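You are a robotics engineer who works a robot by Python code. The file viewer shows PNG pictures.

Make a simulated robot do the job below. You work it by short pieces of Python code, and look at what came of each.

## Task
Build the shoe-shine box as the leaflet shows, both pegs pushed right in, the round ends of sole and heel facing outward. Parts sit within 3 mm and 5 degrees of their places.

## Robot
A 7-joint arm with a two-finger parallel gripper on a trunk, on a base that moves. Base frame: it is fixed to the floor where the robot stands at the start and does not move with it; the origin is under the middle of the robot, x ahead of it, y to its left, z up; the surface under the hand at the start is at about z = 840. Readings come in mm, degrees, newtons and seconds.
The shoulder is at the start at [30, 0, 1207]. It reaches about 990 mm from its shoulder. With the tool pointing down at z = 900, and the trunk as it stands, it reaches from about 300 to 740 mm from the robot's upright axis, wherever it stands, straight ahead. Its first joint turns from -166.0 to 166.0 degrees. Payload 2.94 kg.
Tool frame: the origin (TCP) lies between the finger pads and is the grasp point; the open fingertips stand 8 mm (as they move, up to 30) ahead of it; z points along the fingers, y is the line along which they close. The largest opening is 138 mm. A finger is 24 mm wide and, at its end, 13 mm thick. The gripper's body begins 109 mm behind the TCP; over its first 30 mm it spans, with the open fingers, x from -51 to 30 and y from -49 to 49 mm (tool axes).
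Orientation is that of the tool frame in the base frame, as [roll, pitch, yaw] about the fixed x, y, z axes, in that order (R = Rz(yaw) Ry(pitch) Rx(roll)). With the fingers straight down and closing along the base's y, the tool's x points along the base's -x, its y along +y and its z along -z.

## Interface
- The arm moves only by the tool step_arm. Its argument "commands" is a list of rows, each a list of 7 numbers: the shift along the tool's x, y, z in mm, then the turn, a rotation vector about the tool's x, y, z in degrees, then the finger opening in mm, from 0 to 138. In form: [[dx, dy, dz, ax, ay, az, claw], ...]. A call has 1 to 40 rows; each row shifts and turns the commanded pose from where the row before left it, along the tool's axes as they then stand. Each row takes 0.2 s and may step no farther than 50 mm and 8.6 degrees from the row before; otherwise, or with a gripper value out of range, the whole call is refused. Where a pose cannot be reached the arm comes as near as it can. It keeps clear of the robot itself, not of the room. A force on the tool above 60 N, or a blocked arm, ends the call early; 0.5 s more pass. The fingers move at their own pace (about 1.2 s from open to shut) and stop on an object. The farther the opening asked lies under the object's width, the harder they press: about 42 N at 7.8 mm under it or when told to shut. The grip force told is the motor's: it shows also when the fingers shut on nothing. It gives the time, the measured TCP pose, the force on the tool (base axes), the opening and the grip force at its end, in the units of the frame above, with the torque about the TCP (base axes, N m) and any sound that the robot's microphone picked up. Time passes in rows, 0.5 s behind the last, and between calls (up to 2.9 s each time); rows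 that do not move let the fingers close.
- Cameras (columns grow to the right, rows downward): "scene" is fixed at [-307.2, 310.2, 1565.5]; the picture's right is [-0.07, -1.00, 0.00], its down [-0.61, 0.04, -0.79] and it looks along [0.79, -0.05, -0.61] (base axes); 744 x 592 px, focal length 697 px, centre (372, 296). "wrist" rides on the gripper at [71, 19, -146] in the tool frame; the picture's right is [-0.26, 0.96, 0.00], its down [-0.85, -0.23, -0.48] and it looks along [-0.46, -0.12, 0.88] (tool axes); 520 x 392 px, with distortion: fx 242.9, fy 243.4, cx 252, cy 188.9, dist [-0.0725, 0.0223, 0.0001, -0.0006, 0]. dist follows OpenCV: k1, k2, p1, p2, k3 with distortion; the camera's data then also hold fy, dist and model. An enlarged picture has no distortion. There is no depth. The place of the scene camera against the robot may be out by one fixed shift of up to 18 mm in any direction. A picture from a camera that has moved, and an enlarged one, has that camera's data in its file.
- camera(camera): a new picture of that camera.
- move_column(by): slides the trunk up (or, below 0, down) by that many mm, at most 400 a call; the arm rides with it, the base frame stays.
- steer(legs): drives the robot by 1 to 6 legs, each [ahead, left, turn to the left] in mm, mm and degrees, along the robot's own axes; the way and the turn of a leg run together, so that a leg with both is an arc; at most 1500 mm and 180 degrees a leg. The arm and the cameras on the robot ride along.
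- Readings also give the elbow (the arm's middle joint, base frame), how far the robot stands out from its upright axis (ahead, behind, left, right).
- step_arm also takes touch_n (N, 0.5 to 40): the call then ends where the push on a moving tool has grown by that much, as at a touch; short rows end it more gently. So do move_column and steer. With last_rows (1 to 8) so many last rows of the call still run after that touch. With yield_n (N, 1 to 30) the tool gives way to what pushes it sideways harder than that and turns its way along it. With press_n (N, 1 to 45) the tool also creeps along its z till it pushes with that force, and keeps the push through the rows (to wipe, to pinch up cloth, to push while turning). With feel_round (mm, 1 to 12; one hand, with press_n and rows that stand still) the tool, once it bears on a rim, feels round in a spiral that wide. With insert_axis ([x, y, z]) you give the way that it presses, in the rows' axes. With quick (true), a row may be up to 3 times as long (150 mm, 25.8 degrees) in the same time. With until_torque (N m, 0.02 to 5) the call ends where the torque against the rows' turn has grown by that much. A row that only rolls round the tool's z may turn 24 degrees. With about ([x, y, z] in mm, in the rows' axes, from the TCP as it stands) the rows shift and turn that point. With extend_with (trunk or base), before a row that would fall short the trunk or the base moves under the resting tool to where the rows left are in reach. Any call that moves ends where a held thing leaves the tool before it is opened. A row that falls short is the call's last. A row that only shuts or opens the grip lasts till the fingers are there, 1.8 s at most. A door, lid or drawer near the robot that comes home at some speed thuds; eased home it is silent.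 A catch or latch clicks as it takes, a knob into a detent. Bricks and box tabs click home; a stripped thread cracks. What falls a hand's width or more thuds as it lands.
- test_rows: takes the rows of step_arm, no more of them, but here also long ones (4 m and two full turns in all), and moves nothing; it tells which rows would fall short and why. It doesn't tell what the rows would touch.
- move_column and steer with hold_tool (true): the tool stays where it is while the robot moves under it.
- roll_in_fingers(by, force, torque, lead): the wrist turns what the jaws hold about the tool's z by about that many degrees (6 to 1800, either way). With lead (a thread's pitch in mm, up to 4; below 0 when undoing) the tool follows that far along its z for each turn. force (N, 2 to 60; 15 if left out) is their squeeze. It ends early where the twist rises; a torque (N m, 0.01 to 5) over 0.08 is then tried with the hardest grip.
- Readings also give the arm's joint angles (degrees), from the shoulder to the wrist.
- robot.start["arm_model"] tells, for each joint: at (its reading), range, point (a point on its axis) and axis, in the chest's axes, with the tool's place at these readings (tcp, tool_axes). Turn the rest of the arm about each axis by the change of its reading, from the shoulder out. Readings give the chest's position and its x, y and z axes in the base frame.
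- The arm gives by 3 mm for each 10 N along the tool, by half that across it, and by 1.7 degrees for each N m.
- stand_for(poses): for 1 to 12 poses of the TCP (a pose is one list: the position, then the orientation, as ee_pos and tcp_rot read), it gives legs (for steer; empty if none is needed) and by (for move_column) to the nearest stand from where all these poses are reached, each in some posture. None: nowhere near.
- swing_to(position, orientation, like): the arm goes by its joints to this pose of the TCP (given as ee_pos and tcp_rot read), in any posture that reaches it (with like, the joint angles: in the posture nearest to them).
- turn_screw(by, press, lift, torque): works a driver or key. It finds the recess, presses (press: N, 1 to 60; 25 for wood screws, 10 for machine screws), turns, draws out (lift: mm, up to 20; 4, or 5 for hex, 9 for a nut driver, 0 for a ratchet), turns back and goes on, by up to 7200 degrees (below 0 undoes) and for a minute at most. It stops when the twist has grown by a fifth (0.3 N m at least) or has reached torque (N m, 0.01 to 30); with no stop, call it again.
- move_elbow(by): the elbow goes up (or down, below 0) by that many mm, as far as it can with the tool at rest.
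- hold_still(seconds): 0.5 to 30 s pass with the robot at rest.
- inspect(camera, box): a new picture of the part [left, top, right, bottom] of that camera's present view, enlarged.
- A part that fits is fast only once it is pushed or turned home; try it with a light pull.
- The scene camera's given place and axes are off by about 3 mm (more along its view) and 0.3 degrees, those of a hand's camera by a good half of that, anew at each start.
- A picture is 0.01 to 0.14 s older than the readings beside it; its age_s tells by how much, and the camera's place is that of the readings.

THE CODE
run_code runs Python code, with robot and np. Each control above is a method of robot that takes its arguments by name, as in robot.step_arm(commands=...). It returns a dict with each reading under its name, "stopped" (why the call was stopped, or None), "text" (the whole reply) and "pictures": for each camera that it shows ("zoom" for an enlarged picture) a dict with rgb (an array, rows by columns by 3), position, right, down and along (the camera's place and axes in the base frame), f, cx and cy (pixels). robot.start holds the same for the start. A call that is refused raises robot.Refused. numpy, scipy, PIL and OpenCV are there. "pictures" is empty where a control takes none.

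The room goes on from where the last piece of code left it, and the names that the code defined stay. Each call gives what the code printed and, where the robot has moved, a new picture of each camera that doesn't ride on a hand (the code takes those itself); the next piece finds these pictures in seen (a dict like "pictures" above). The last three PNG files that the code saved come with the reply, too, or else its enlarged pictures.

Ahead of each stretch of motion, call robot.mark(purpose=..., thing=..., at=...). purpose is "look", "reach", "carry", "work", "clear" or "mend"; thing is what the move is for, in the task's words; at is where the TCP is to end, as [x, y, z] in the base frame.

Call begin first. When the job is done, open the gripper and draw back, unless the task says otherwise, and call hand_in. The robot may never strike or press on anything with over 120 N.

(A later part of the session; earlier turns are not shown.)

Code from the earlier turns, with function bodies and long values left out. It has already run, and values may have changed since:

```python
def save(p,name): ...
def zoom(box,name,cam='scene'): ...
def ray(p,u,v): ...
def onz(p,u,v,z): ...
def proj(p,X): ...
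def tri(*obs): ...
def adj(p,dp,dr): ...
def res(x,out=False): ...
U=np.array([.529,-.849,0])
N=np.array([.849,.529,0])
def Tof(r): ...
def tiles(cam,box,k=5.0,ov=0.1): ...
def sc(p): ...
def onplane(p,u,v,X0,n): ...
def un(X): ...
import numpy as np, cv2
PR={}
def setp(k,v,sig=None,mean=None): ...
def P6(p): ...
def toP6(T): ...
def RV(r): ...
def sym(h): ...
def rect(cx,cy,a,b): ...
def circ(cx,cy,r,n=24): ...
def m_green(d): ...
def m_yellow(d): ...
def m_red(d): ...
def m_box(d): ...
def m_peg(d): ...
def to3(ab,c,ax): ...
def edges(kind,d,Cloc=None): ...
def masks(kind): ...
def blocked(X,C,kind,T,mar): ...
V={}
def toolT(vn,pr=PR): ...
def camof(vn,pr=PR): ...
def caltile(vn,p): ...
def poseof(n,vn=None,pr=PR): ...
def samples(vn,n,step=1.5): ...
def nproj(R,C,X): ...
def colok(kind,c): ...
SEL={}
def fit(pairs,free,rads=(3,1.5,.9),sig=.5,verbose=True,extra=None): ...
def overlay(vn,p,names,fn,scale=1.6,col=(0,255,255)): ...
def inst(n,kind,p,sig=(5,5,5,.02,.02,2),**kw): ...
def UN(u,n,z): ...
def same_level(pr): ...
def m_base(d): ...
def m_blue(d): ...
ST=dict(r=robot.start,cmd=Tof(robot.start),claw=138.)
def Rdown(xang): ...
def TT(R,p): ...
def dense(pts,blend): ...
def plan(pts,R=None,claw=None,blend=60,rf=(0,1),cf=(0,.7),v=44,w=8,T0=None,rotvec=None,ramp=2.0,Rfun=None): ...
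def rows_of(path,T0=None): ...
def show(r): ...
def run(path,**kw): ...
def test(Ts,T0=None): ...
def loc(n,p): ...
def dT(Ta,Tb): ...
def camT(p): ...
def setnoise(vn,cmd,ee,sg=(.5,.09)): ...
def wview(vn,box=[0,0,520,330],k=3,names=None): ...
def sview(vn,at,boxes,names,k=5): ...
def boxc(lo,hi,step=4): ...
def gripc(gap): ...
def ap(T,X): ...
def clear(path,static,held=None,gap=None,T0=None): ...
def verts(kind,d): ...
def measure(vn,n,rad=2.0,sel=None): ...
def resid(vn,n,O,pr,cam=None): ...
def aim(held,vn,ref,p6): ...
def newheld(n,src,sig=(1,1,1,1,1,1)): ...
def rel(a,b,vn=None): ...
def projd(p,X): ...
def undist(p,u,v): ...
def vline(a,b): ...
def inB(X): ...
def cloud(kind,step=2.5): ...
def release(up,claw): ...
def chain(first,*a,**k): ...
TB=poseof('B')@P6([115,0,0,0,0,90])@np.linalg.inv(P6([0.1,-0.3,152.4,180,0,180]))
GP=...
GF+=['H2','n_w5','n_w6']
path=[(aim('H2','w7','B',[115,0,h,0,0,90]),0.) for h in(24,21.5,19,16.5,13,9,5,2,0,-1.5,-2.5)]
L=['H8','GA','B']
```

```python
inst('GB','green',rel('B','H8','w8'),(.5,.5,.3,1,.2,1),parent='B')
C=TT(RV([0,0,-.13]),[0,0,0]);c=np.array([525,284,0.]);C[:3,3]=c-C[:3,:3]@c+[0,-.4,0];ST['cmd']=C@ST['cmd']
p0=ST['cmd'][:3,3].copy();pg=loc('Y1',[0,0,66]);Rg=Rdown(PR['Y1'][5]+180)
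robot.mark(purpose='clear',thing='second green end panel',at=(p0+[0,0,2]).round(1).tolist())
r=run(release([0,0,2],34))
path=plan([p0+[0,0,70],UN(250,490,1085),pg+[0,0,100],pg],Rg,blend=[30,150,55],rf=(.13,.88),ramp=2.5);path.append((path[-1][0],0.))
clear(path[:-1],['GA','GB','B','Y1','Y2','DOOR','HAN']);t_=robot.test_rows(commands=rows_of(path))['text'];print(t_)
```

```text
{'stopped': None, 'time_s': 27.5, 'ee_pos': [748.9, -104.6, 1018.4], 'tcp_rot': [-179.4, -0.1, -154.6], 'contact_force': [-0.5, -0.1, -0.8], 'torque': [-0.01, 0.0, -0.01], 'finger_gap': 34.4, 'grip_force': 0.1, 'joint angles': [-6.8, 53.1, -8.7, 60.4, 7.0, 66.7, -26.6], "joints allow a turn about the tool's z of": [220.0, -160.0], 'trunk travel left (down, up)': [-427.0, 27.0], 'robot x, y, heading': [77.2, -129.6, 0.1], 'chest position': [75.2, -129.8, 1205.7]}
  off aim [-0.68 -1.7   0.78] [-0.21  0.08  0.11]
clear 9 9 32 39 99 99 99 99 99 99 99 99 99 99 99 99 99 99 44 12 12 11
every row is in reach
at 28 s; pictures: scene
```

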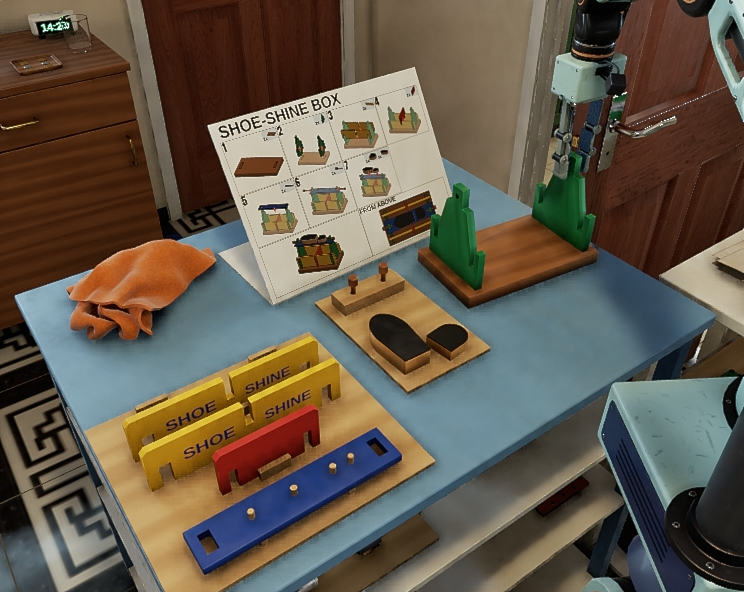

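```python
path=plan([p0+[0,0,70],UN(250,490,1085),pg+[0,0,115],pg],Rg,blend=[30,150,55],rf=(.13,.88),ramp=3)
robot.mark(purpose='reach',thing='first yellow side panel',at=pg.round(1).tolist())
r=run(path)
L=['GA','GB','B','Y1','Y2','RD','BL']
wview('w9',[0,0,340,290],3,L);sview('s9','w9',[[410,150,610,312]],L,6)
OB=fit([('w9',n) for n in L[3:]],['n_w9'],rads=(3,1.5,.9))
print('actual-cmd',dT(toolT('w9'),ST['cmd']),'tool in Y1',toP6(np.linalg.inv(poseof('Y1'))@toolT('w9')))
overlay('w9',V['w9']['full'],L[3:],'o1.png',2);None
```

```text
{'stopped': None, 'time_s': 32.6, 'ee_pos': [356.8, 454.7, 915.1], 'tcp_rot': [180.0, -0.1, 121.9], 'contact_force': [0.9, -0.7, -0.2], 'torque': [0.01, 0.03, -0.01], 'finger_gap': 34.4, 'grip_force': 0.0, 'joint angles': [-74.5, 60.5, -14.8, 65.2, 15.8, 56.1, 116.4], "joints allow a turn about the tool's z of": [70.0, -320.0], 'trunk travel left (down, up)': [-427.0, 27.0], 'robot x, y, heading': [77.2, -129.6, 0.1], 'chest position': [75.2, -129.8, 1205.8]}
  off aim [ 0.16 -0.5   0.79] [0.08 0.05 0.14]
w9/Y1:353,0.05 w9/Y2:260,0.05 w9/RD:373,0.14 w9/BL:263,0.07
n_w9 [ 1.06 -1.12 -0.99  0.09  0.01  0.09] +- [0.04 0.05 0.08 0.03 0.03 0.02]
actual-cmd [ 1.14 -0.47  1.1   0.22  0.11  0.02] tool in Y1 [   1.      0.73   67.1  -179.85   -0.25 -179.98]
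at 33 s; pictures: scene, w.png, o1.png
```

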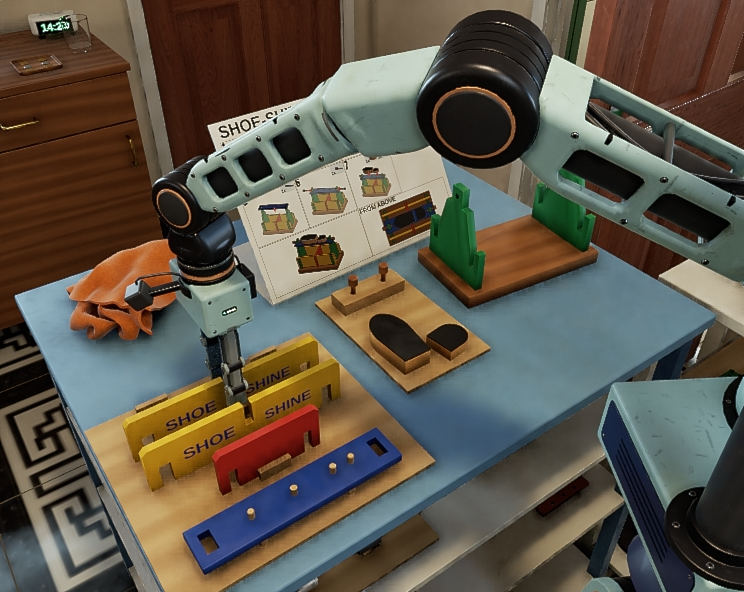

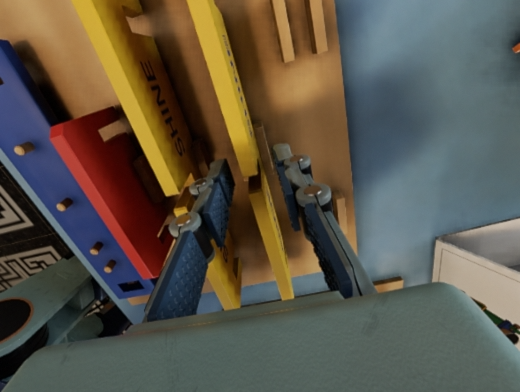

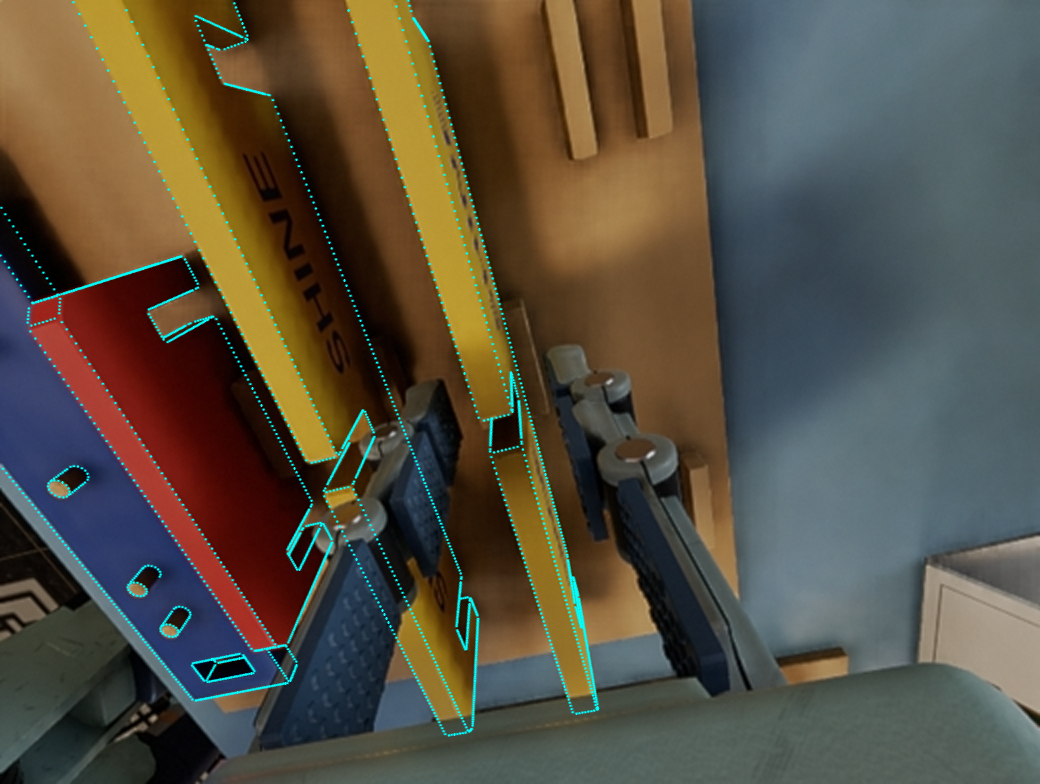

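```python
T=ST['cmd'].copy();T[:3,3]+=-1.0*U-.5*N+[0,0,-.6]
r=run([(T,0.)])
inst('HY1','yellow',[0,-.2,66.5,180,0,180],(3,3,3,2,2,2),parent='tool');SEL['HY1']=lambda X:np.abs(X[:,0])>16
L=['GA','GB','B','HY1','Y2','RD','BL']
wview('w10',[0,0,340,300],3,L);sview('s10','w10',[[115,330,330,465]],L,6)
OB=fit([('w10',n) for n in L[3:]]+[('s10','HY1')],['HY1','n_w10'],rads=(2,1.2,.9))
print('actual-cmd',dT(toolT('w10'),ST['cmd']))
SEL[('s9','GB')]=lambda X:X[:,2]<60
OB=fit([('s9','GB')],['GB'],rads=(1.2,.9))
TY=poseof('B')@P6([0,52,0,0,0,0])@np.linalg.inv(P6(PR['HY1']))
p0=ST['cmd'][:3,3].copy()
path=plan([p0+[0,0,125],loc('B',[-290,66,205]),loc('B',[0,56,200]),TY[:3,3]+[0,0,78]],TY[:3,:3],blend=[50,120,40],rf=(.1,.6),ramp=3)
clear(path,['GA','GB','B','Y2','DOOR','HAN'],'HY1',10);print(robot.test_rows(commands=rows_of(path))['text'])
```

```text
{'stopped': None, 'time_s': 33.4, 'ee_pos': [355.7, 456.3, 914.8], 'tcp_rot': [180.0, -0.1, 121.9], 'contact_force': [-0.3, -0.1, -0.6], 'torque': [-0.03, -0.02, 0.04], 'finger_gap': 9.9, 'grip_force': 42.0, 'joint angles': [-74.6, 60.7, -14.8, 64.9, 15.8, 56.1, 116.5], "joints allow a turn about the tool's z of": [70.0, -320.0], 'trunk travel left (down, up)': [-427.0, 27.0], 'robot x, y, heading': [77.2, -129.6, 0.1], 'chest position': [75.3, -129.8, 1205.8]}
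  off aim [0.02 0.52 1.09] [0.08 0.05 0.14]
w10/HY1:246,0.06 w10/Y2:281,0.08 w10/RD:400,0.13 w10/BL:317,0.08 s10/HY1:362,0.07
HY1 [ -0.21  -0.29  66.3  180.99   0.28 180.03] +- [0.07 0.06 0.14 0.07 0.06 0.02]
n_w10 [-0.79 -1.25  1.03 -0.01 -0.06  0.  ] +- [0.06 0.06 0.1  0.03 0.03 0.02]
actual-cmd [0.9  0.04 0.94 0.23 0.14 0.03]
s9/GB:245,0.10
GB [115.17   0.38   0.2    0.06  -0.01  90.39] +- [0.26 0.26 0.22 0.23 0.09 0.07]
clear 23/43 31/43 43/44 99/58 99/99 99/99 99/99 99/99 99/99 99/99 99/55 99/25 99/27 99/30 36/29 32/28 44/26 99/23 99/13 99/5 99/3
every row is in reach
at 33 s; pictures: scene, w.png
```

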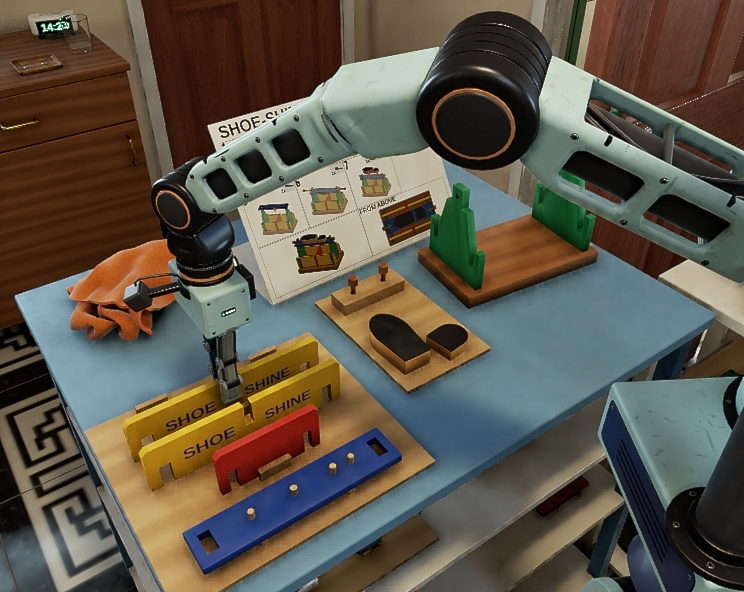

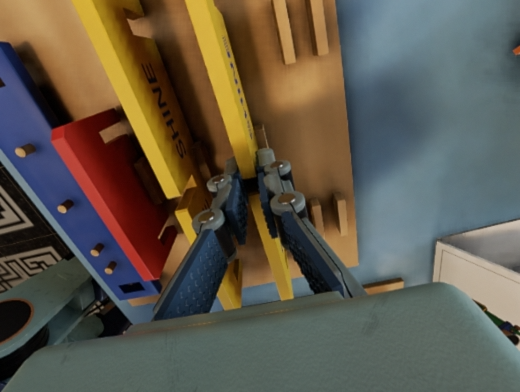

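```python
TY=poseof('B')@P6([0,52,0,0,0,0])@np.linalg.inv(P6([-.2,-.3,66.3,180.3,.2,180]))
path=plan([p0+[0,0,125],loc('B',[-290,66,205]),loc('B',[0,56,200]),TY[:3,3]+[0,0,78]],TY[:3,:3],blend=[50,120,40],rf=(.1,.6),ramp=3)
robot.mark(purpose='carry',thing='first yellow side panel',at=TY[:3,3].round(1).tolist())
r=run(path)
def hover(i,held,L,sbox=[405,130,610,312],wbox=[0,0,420,320],free=None,zb=None):
    w,s='w%d'%i,'s%d'%i;L=[held]+L
    wview(w,wbox,3.2,L);sview(s,w,[sbox],L,6)
    fit([(w,n) for n in L[1:]],['n_'+w],rads=(3,2),verbose=False)
    fit([(v,n) for v in(w,s) for n in L],[held,'n_'+w],rads=(2.5,1.5),verbose=False)
    fit([(v,n) for v in(w,s) for n in L],[held,'n_'+w]+(L[1:] if free is None else free),rads=(1.2,.9))
    print('actual-cmd',dT(toolT(w),ST['cmd']));print('held in B',rel('B',held,w))
    overlay(w,V[w]['full'],L,'o1.png',2);overlay(s,zoom(zb or [415,150,605,301],'o2'),L,'o2.png')
newheld('H11','HY1');hover(11,'H11',['B','GA','GB'])
```

```text
{'stopped': None, 'time_s': 38.1, 'ee_pos': [746.7, 21.2, 1009.3], 'tcp_rot': [-179.6, -0.2, 115.2], 'contact_force': [0.3, -0.9, -0.8], 'torque': [-0.01, -0.02, 0.04], 'finger_gap': 9.9, 'grip_force': 41.8, 'joint angles': [-21.6, 58.4, -19.2, 53.6, 17.4, 70.8, 70.1], "joints allow a turn about the tool's z of": [110.0, -270.0], 'trunk travel left (down, up)': [-427.0, 27.0], 'robot x, y, heading': [77.2, -129.6, 0.1], 'chest position': [75.3, -129.8, 1206.3]}
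  off aim [-1.57 -0.69 -0.4 ] [-0.04  0.09  0.2 ]
w11/H11:239,0.05 w11/B:170,0.06 w11/GA:356,0.11 w11/GB:193,0.08 s11/H11:408,0.12 s11/B:79,0.02 s11/GA:587,0.13 s11/GB:586,0.16
H11 [ -0.51  -0.45  66.17 180.76   0.16 180.03] +- [0.11 0.06 0.13 0.06 0.05 0.02]
n_w11 [ 0.54 -0.26  0.35  0.06  0.01  0.13] +- [0.19 0.1  0.12 0.04 0.05 0.03]
B [700.6   -0.29 865.41  -0.    -0.01 -65.07] +- [0.16 0.08 0.01 0.   0.   0.05]
GA [-115.06   -0.42    0.39   -0.03   -0.07   90.07] +- [0.09 0.13 0.1  0.04 0.05 0.06]
GB [115.27   0.45   0.22  -0.13  -0.13  90.48] +- [0.13 0.16 0.11 0.05 0.05 0.07]
actual-cmd [ 0.19 -0.66 -0.54  0.01  0.03  0.24]
held in B [ 0.94 51.64 77.6   0.43  0.06  0.28]
at 38 s; pictures: scene, w.png, o1.png, o2.png
```

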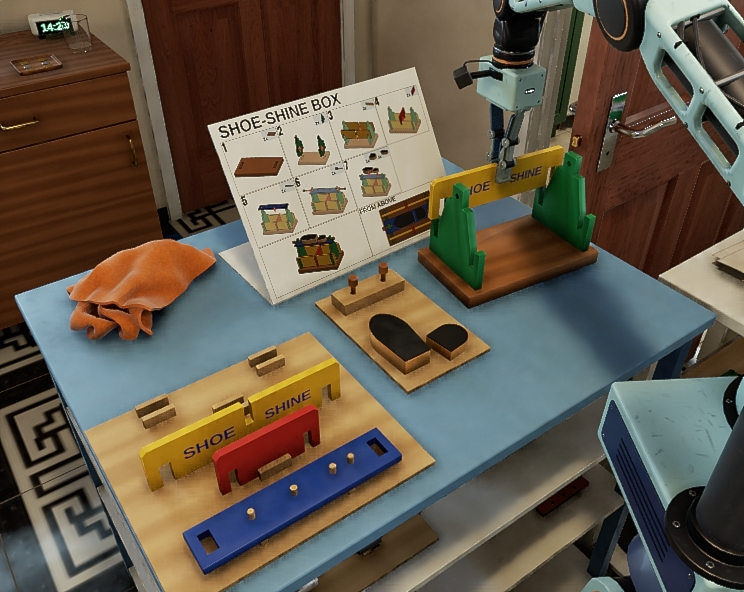

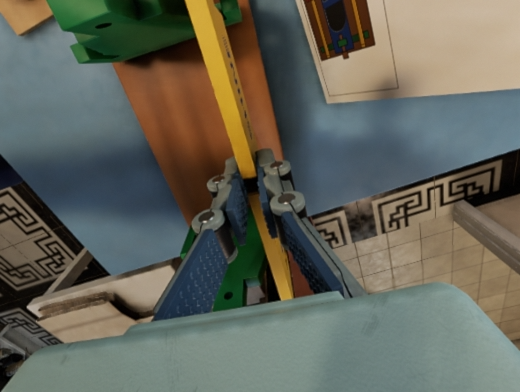

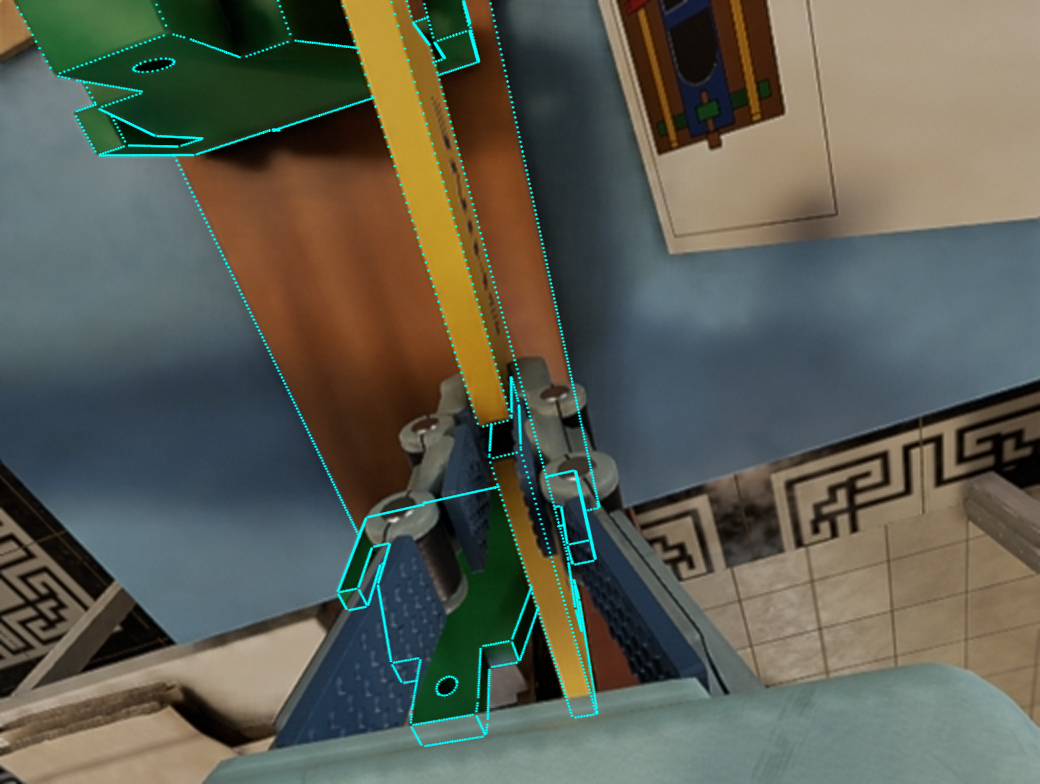

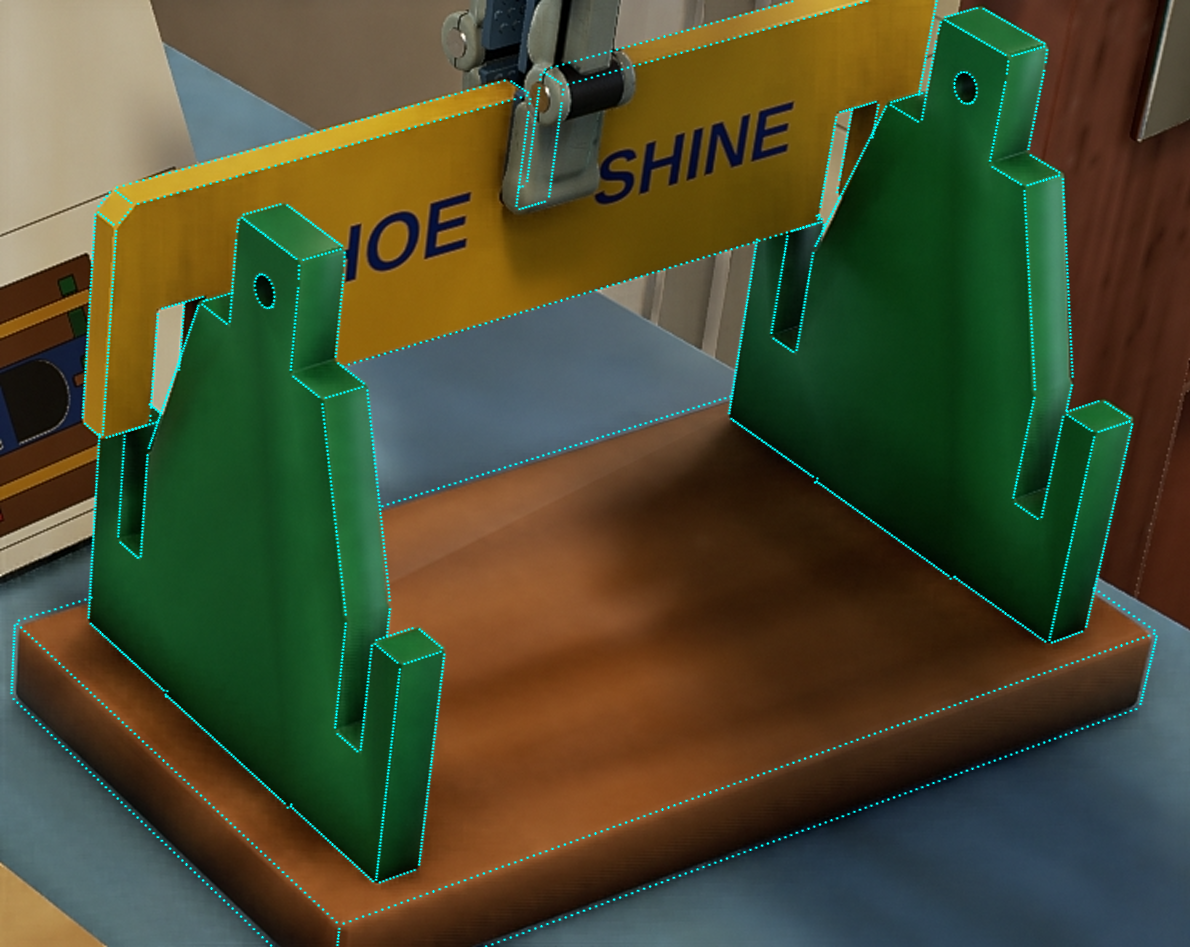

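```python
def slotline(y,z=50):
    a=ap(P6(PR['GA']),np.array([y,0,z]));b=ap(P6(PR['GB']),np.array([y,0,z]));m=(a+b)/2
    return m[0],m[1],np.degrees(np.arctan2(b[1]-a[1],b[0]-a[0])),np.linalg.norm(b-a)
x,y,ya,d=slotline(52);print(x,y,ya,d)
r=run([(aim('H11','w11','B',[x,y,h,0,0,ya]),0.) for h in(74,65,54,44,39)])
newheld('H12','H11',(.3,.3,.3,.3,.3,.3));hover(12,'H12',['B','GA','GB']);print(slotline(52))
```

```text
-0.21254005720751934 51.925596109401155 0.20453429005360538 229.87673117365213
{'stopped': None, 'time_s': 39.5, 'ee_pos': [747.1, 22.7, 971.0], 'tcp_rot': [-179.6, -0.2, 115.2], 'contact_force': [-0.8, 0.6, -1.3], 'torque': [0.04, -0.01, 0.03], 'finger_gap': 9.9, 'grip_force': 41.3, 'joint angles': [-21.6, 61.0, -18.6, 54.9, 17.8, 66.8, 69.9], "joints allow a turn about the tool's z of": [110.0, -270.0], 'trunk travel left (down, up)': [-427.0, 27.0], 'robot x, y, heading': [77.2, -129.6, 0.1], 'chest position': [75.2, -129.8, 1206.3]}
  off aim [-1.37 -0.63 -0.1 ] [ 0.2  -0.28  0.27]
w12/H12:212,0.05 w12/B:169,0.07 w12/GA:306,0.12 w12/GB:79,0.04 s12/H12:310,0.10 s12/B:79,0.02 s12/GA:525,0.12 s12/GB:530,0.16
H12 [ -0.51  -0.45  66.08 180.76   0.19 180.04] +- [0.11 0.07 0.14 0.07 0.06 0.02]
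n_w12 [-0.89 -0.96 -0.61 -0.03  0.08  0.16] +- [0.19 0.1  0.14 0.04 0.06 0.04]
B [700.44  -0.36 865.41  -0.    -0.01 -65.05] +- [0.17 0.09 0.01 0.   0.   0.06]
GA [-114.94   -0.01    0.24   -0.04   -0.08   90.07] +- [0.1  0.14 0.11 0.04 0.06 0.07]
GB [115.21   0.51   0.19  -0.05  -0.06  90.42] +- [0.15 0.18 0.13 0.07 0.07 0.09]
actual-cmd [-0.46 -0.23 -1.08  0.23 -0.24  0.3 ]
held in B [-0.96 52.09 38.53  0.34  0.05  0.24]
(np.float64(-0.12410923733116164), np.float64(52.18897198960675), np.float64(0.1347395981041473), np.float64(229.82280319752073))
at 39 s; pictures: scene, w.png, o1.png, o2.png
```

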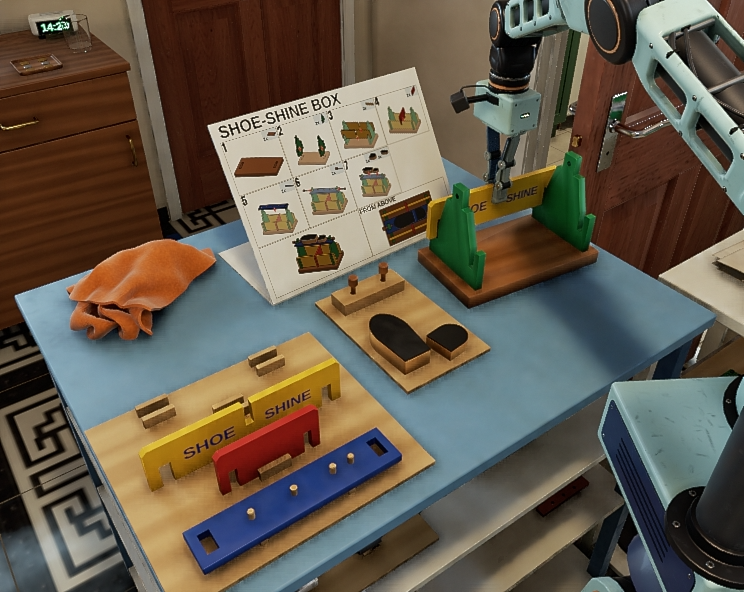

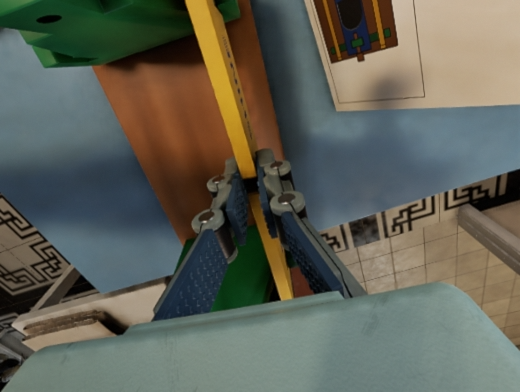

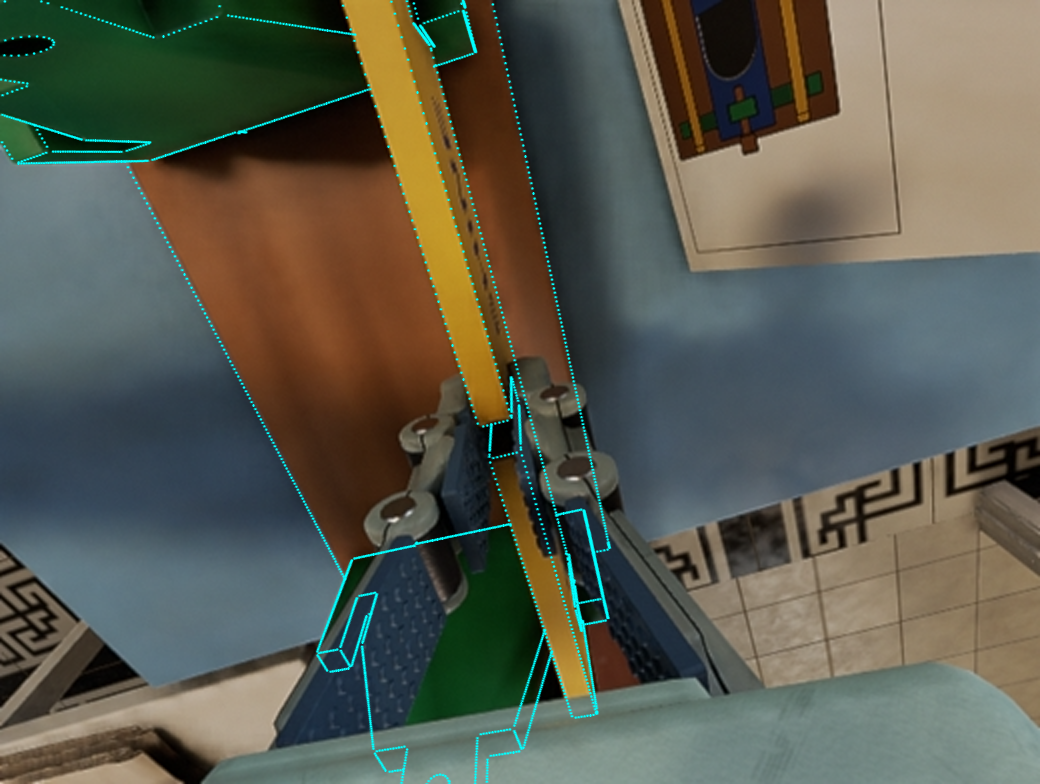

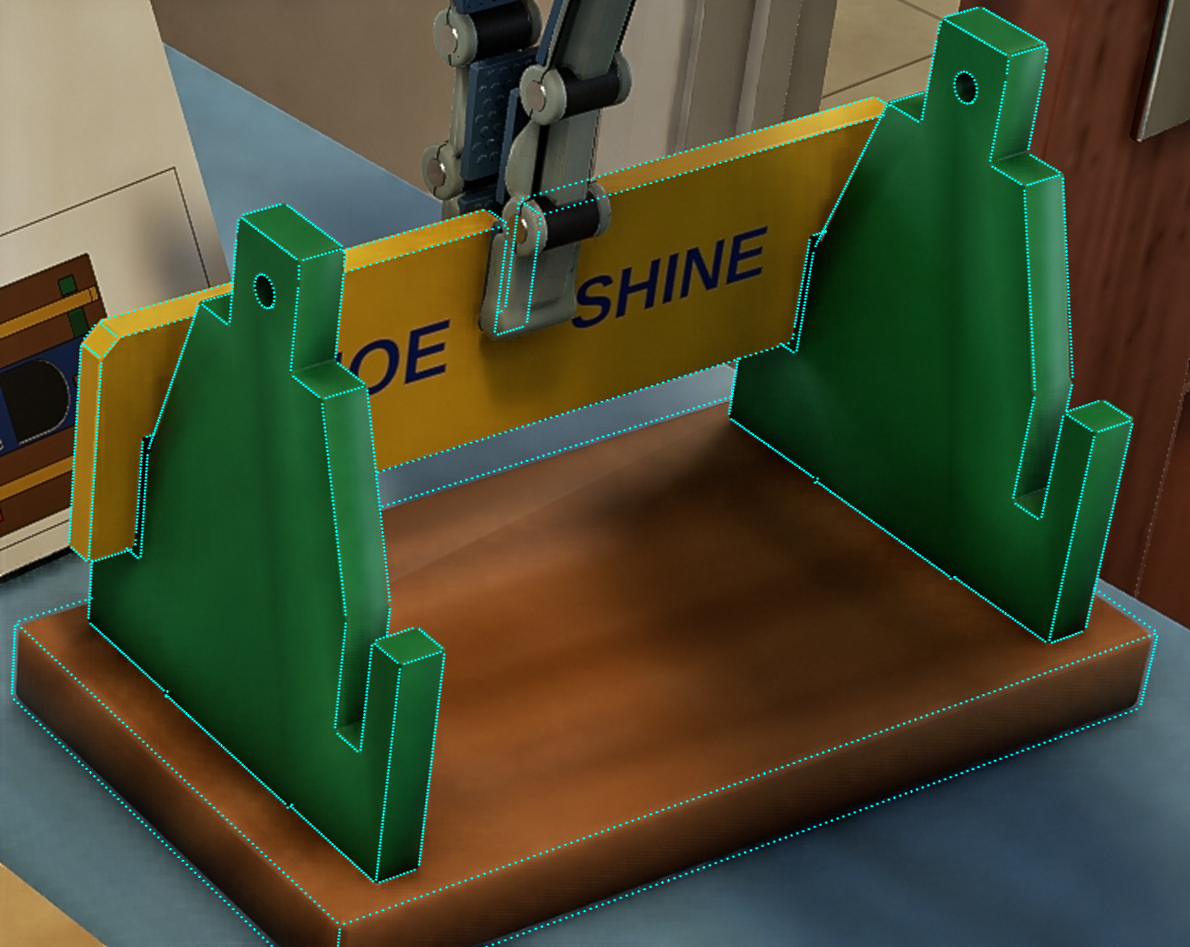

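```python
def shiftB(d,T=None):
    T=(ST['cmd'] if T is None else T).copy();T[:3,3]+=poseof('B')[:3,:3]@np.array(d,float);return T
r=run([(shiftB([.7,.15,h-38.5]),0.) for h in(37.5,36,34,31,26,21,16,11,6,2.5,0,-1.5,-2.5)],touch_n=8)
newheld('H13','H12',(.5,.5,.5,.5,.5,.5));hover(13,'H13',['B','GA','GB']);print(slotline(52))
```

```text
{'stopped': None, 'time_s': 42.3, 'ee_pos': [747.7, 22.9, 932.0], 'tcp_rot': [-179.4, -0.2, 114.9], 'contact_force': [-1.0, -0.3, 3.4], 'torque': [-0.1, -0.02, 0.0], 'finger_gap': 9.9, 'grip_force': 41.7, 'joint angles': [-21.2, 64.7, -18.0, 54.3, 18.2, 64.1, 70.0], "joints allow a turn about the tool's z of": [110.0, -270.0], 'trunk travel left (down, up)': [-427.0, 27.0], 'robot x, y, heading': [77.2, -129.6, 0.1], 'chest position': [74.8, -129.9, 1206.4]}
  off aim [-1.2   0.14  1.9 ] [ 0.12 -0.09 -0.03]
w13/H13:175,0.05 w13/B:114,0.08 w13/GA:140,0.05 w13/GB:107,0.17 s13/H13:280,0.08 s13/B:79,0.02 s13/GA:527,0.11 s13/GB:532,0.14
H13 [ -0.63  -0.49  65.98 180.7    0.2  180.03] +- [0.12 0.07 0.16 0.07 0.08 0.03]
n_w13 [ 1.47 -0.11  0.48 -0.04 -0.07  0.18] +- [0.2  0.13 0.16 0.06 0.06 0.04]
B [700.54  -0.3  865.41  -0.    -0.01 -65.11] +- [0.18 0.09 0.01 0.   0.   0.08]
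GA [-114.93    0.3     0.31   -0.06   -0.12   90.06] +- [0.12 0.19 0.14 0.05 0.07 0.1 ]
GB [115.29   0.39   0.24  -0.09  -0.12  90.39] +- [0.17 0.23 0.14 0.06 0.06 0.1 ]
actual-cmd [ 0.37 -0.25  1.85  0.14 -0.08  0.06]
held in B [ 0.2  52.62  0.57  0.1   0.02  0.07]
(np.float64(-0.09134000088199912), np.float64(52.23754335520995), np.float64(0.020897008058128896), np.float64(229.90350995492986))
at 42 s; pictures: scene, w.png, o1.png, o2.png
```

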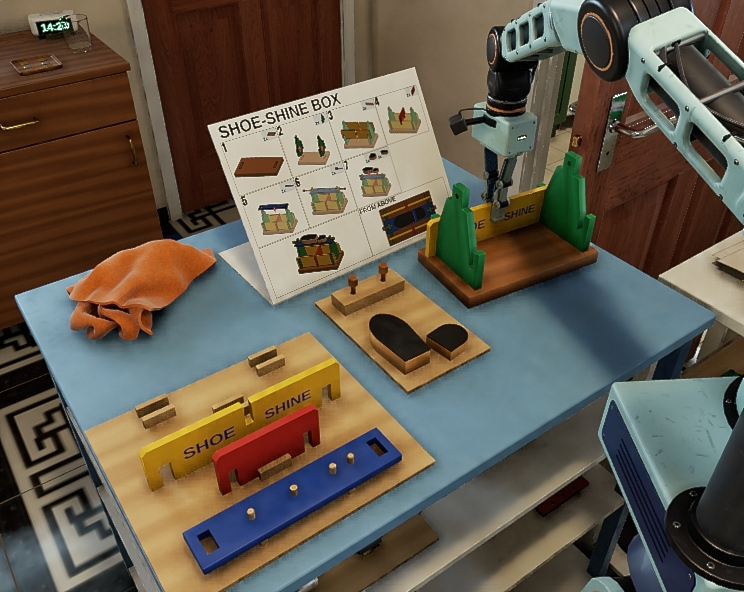

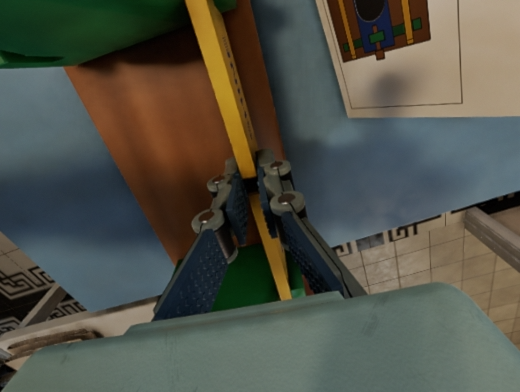

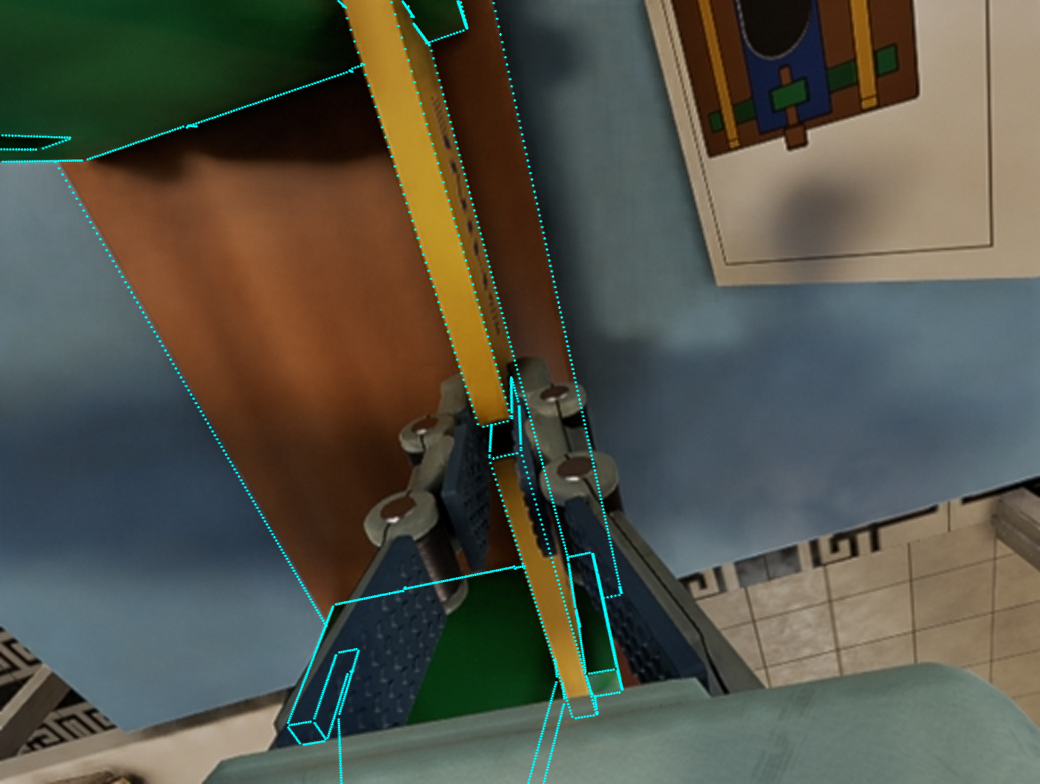

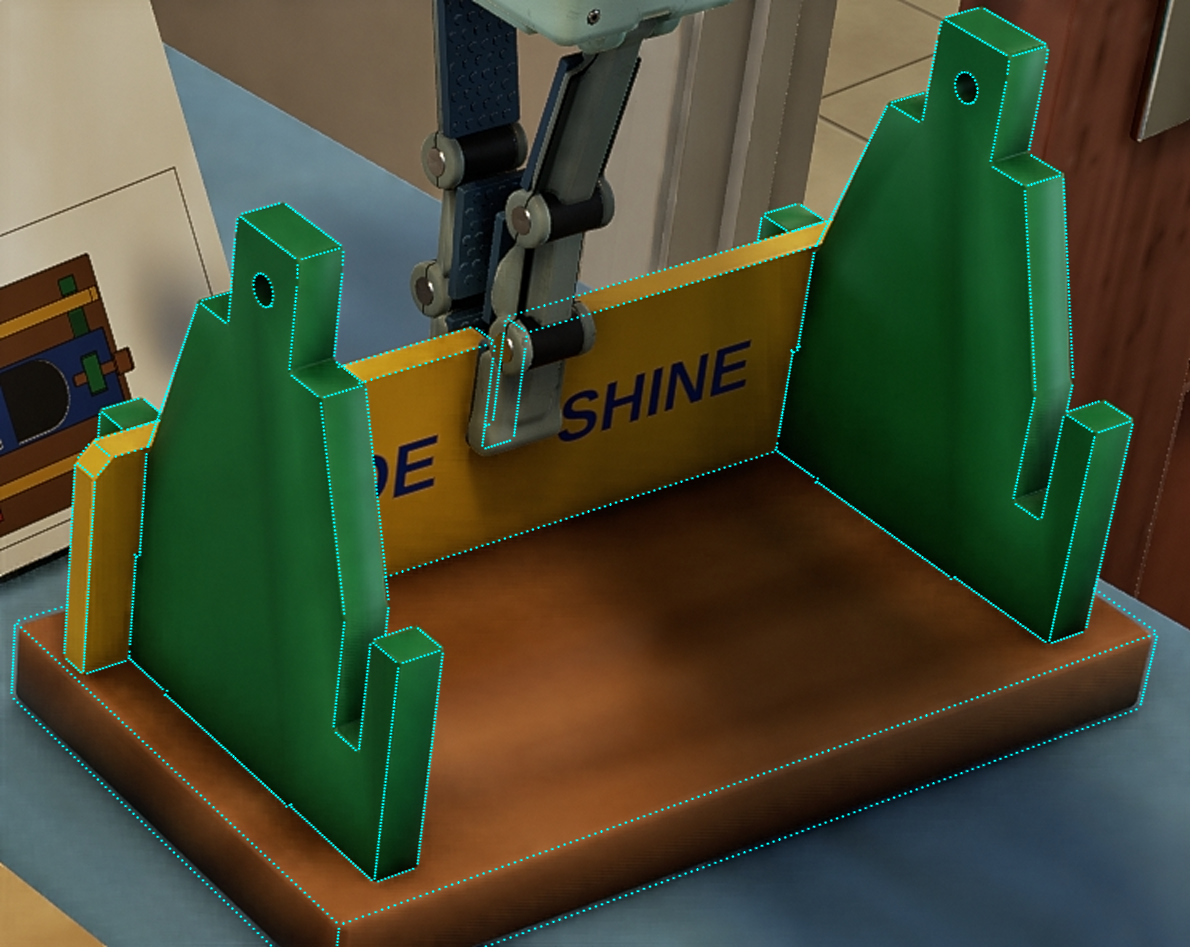

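```python
inst('YF','yellow',rel('B','H13','w13'),(.5,.5,.3,1,.1,.5),parent='B')
p0=ST['cmd'][:3,3].copy();pg=loc('Y2',[-.6,-.5,65.3]);Rg=Rdown(PR['Y2'][5]+180)
robot.mark(purpose='clear',thing='first yellow side panel',at=(p0+[0,0,2]).round(1).tolist())
r=run(release([0,0,2],34))
path=plan([p0+[0,0,152],loc('B',[-200,10,216]),pg+[0,0,115],pg],Rg,blend=[65,100,55],rf=(.13,.88),ramp=3)
clear(path,['GA','GB','B','YF','Y2','RD','DOOR','HAN']);t_=robot.test_rows(commands=rows_of(path))['text'];print(t_)
assert t_.startswith('every')
robot.mark(purpose='reach',thing='second yellow side panel',at=pg.round(1).tolist())
r=run(path+[(path[-1][0],0.)])
inst('HY2','yellow',[0,-.4,66.3,180.5,0,180],(3,3,3,2,2,2),parent='tool');SEL['HY2']=SEL['HY1']
L=['GA','GB','B','YF','HY2','RD','BL']
wview('w14',[0,0,340,300],3,L);sview('s14','w14',[[130,350,350,495],[405,130,610,312]],L,6)
OB=fit([('w14',n) for n in L[4:]]+[('s14','HY2')],['HY2','n_w14'],rads=(3,2,1.2,.9))
print('actual-cmd',dT(toolT('w14'),ST['cmd']))
x,y,ya,d=slotline(-52);print(x,y,ya,d)
TY=poseof('B')@P6([x,y,0,0,0,ya])@np.linalg.inv(P6(PR['HY2']))
p0=ST['cmd'][:3,3].copy()
path=plan([p0+[0,0,125],loc('B',[-290,-70,205]),loc('B',[0,-57,200]),TY[:3,3]+[0,0,78]],TY[:3,:3],blend=[50,120,40],rf=(.1,.6),ramp=3)
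clear(path,['GA','GB','B','YF','RD','DOOR','HAN'],'HY2',10);print(robot.test_rows(commands=rows_of(path))['text'])
```

```text
{'stopped': None, 'time_s': 43.2, 'ee_pos': [746.8, 22.0, 931.1], 'tcp_rot': [-179.3, -0.2, 114.9], 'contact_force': [1.3, 0.7, -0.1], 'torque': [0.0, 0.02, 0.0], 'finger_gap': 34.2, 'grip_force': 0.1, 'joint angles': [-21.2, 64.7, -18.0, 54.4, 18.2, 63.9, 70.0], "joints allow a turn about the tool's z of": [110.0, -270.0], 'trunk travel left (down, up)': [-427.0, 27.0], 'robot x, y, heading': [77.2, -129.6, 0.1], 'chest position': [75.2, -129.8, 1206.3]}
  off aim [-2.1  -0.76 -1.  ] [ 0.08 -0.   -0.03]
clear 11 11 34 99 99 40 29 34 99 99 99 99 99 99 99 99 99 99 33 11 11 11
every row is in reach
{'stopped': None, 'time_s': 48.7, 'ee_pos': [308.8, 428.2, 912.9], 'tcp_rot': [179.9, -0.1, 121.7], 'contact_force': [0.2, -0.7, -0.1], 'torque': [0.02, -0.02, 0.0], 'finger_gap': 10.0, 'grip_force': 39.3, 'joint angles': [-78.3, 54.0, -13.3, 78.9, 14.4, 48.8, 119.1], "joints allow a turn about the tool's z of": [80.0, -330.0], 'trunk travel left (down, up)': [-427.0, 27.0], 'robot x, y, heading': [77.2, -129.6, 0.1], 'chest position': [75.2, -129.7, 1205.5]}
  off aim [-0.33  1.73 -0.71] [ 0.14 -0.03 -0.07]
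w14/HY2:245,0.06 w14/RD:225,0.10 w14/BL:362,0.04 s14/HY2:464,0.09
HY2 [ -1.22  -0.05  65.11 181.29   0.14 180.  ] +- [0.07 0.06 0.16 0.07 0.06 0.02]
n_w14 [ 0.21 -1.22  0.52 -0.04  0.01  0.12] +- [0.07 0.07 0.13 0.04 0.04 0.02]
actual-cmd [-0.14  0.48  0.01  0.12  0.04 -0.04]
0.31738815325890357 -51.76099943702191 0.021432476324128657 230.4999341420931
clear 23/43 31/43 43/44 99/58 99/99 99/99 99/99 99/99 99/99 99/99 99/49 99/41 99/37 39/35 34/33 45/31 99/27 99/15 99/6 99/3
every row is in reach
at 49 s; pictures: scene, w.png
```

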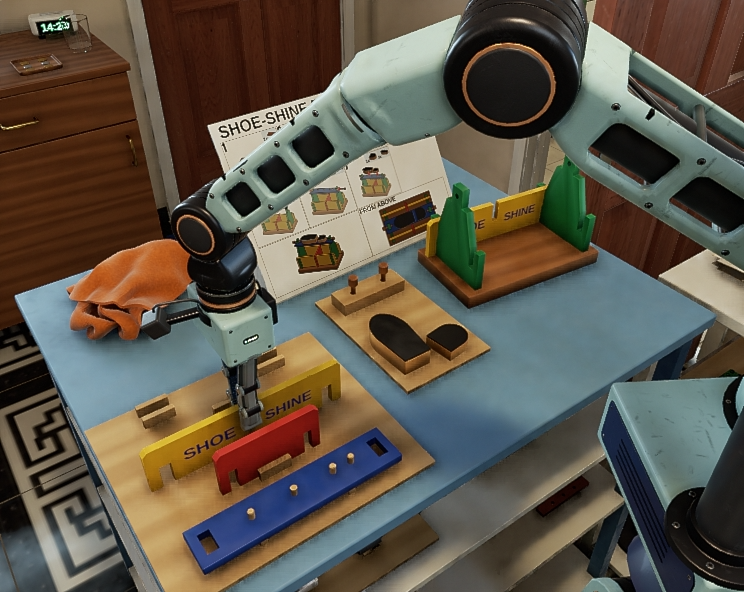

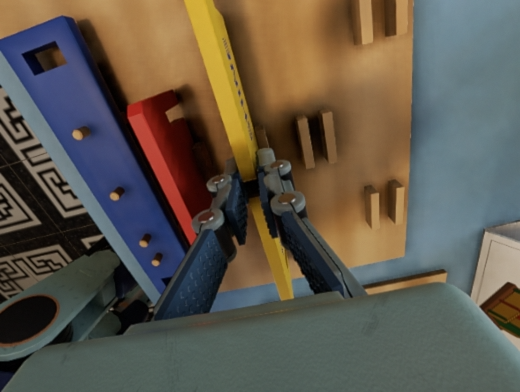

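```python
TY=poseof('B')@P6([x-.5,y,0,0,0,ya-.15])@np.linalg.inv(P6([-1.4,-.25,65.0,181.0,.1,180]))
path=plan([p0+[0,0,125],loc('B',[-290,-70,205]),loc('B',[0,-57,200]),TY[:3,3]+[0,0,77]],TY[:3,:3],blend=[50,120,40],rf=(.1,.6),ramp=3)
robot.mark(purpose='carry',thing='second yellow side panel',at=TY[:3,3].round(1).tolist())
r=run(path)
newheld('H15','HY2');hover(15,'H15',['B','GA','GB','YF']);print(slotline(-52))
```

```text
{'stopped': None, 'time_s': 53.1, 'ee_pos': [653.2, -20.4, 1005.9], 'tcp_rot': [-178.9, -0.1, 114.9], 'contact_force': [1.1, 0.6, -1.1], 'torque': [0.01, 0.02, 0.04], 'finger_gap': 10.0, 'grip_force': 41.6, 'joint angles': [-25.9, 42.5, -21.9, 85.4, 17.4, 56.5, 64.5], "joints allow a turn about the tool's z of": [130.0, -280.0], 'trunk travel left (down, up)': [-427.0, 27.0], 'robot x, y, heading': [77.2, -129.6, 0.1], 'chest position': [75.4, -129.8, 1205.5]}
  off aim [-1.03 -0.24 -1.5 ] [-0.03  0.09  0.14]
w15/H15:241,0.06 w15/B:58,0.09 w15/GA:44,0.22 w15/GB:126,0.14 w15/YF:263,0.06 s15/H15:508,0.10 s15/B:74,0.05 s15/GA:449,0.12 s15/GB:340,0.15 s15/YF:187,0.12
H15 [ -1.56  -0.5   65.06 180.72   0.03 180.05] +- [0.15 0.07 0.21 0.07 0.07 0.02]
n_w15 [ 0.63 -1.5   0.79  0.01 -0.1   0.  ] +- [0.19 0.15 0.21 0.06 0.06 0.03]
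B [700.5   -0.3  865.41  -0.    -0.01 -65.16] +- [0.24 0.12 0.01 0.   0.   0.14]
GA [-115.      0.04    0.43   -0.09   -0.09   90.13] +- [0.13 0.38 0.14 0.05 0.07 0.15]
GB [115.23   0.36   0.25  -0.03  -0.02  90.37] +- [0.23 0.33 0.17 0.1  0.09 0.17]
YF [ 0.1  52.69  0.47  0.14  0.08  0.14] +- [0.22 0.22 0.16 0.09 0.06 0.14]
actual-cmd [ 0.77  0.72 -0.83  0.03  0.04  0.16]
held in B [ -0.33 -51.01  76.11  -0.3    0.11   0.03]
(np.float64(0.2855264866987639), np.float64(-51.85306424488503), np.float64(0.09495689505106872), np.float64(230.49081958996948))
at 53 s; pictures: scene, w.png, o1.png, o2.png
```

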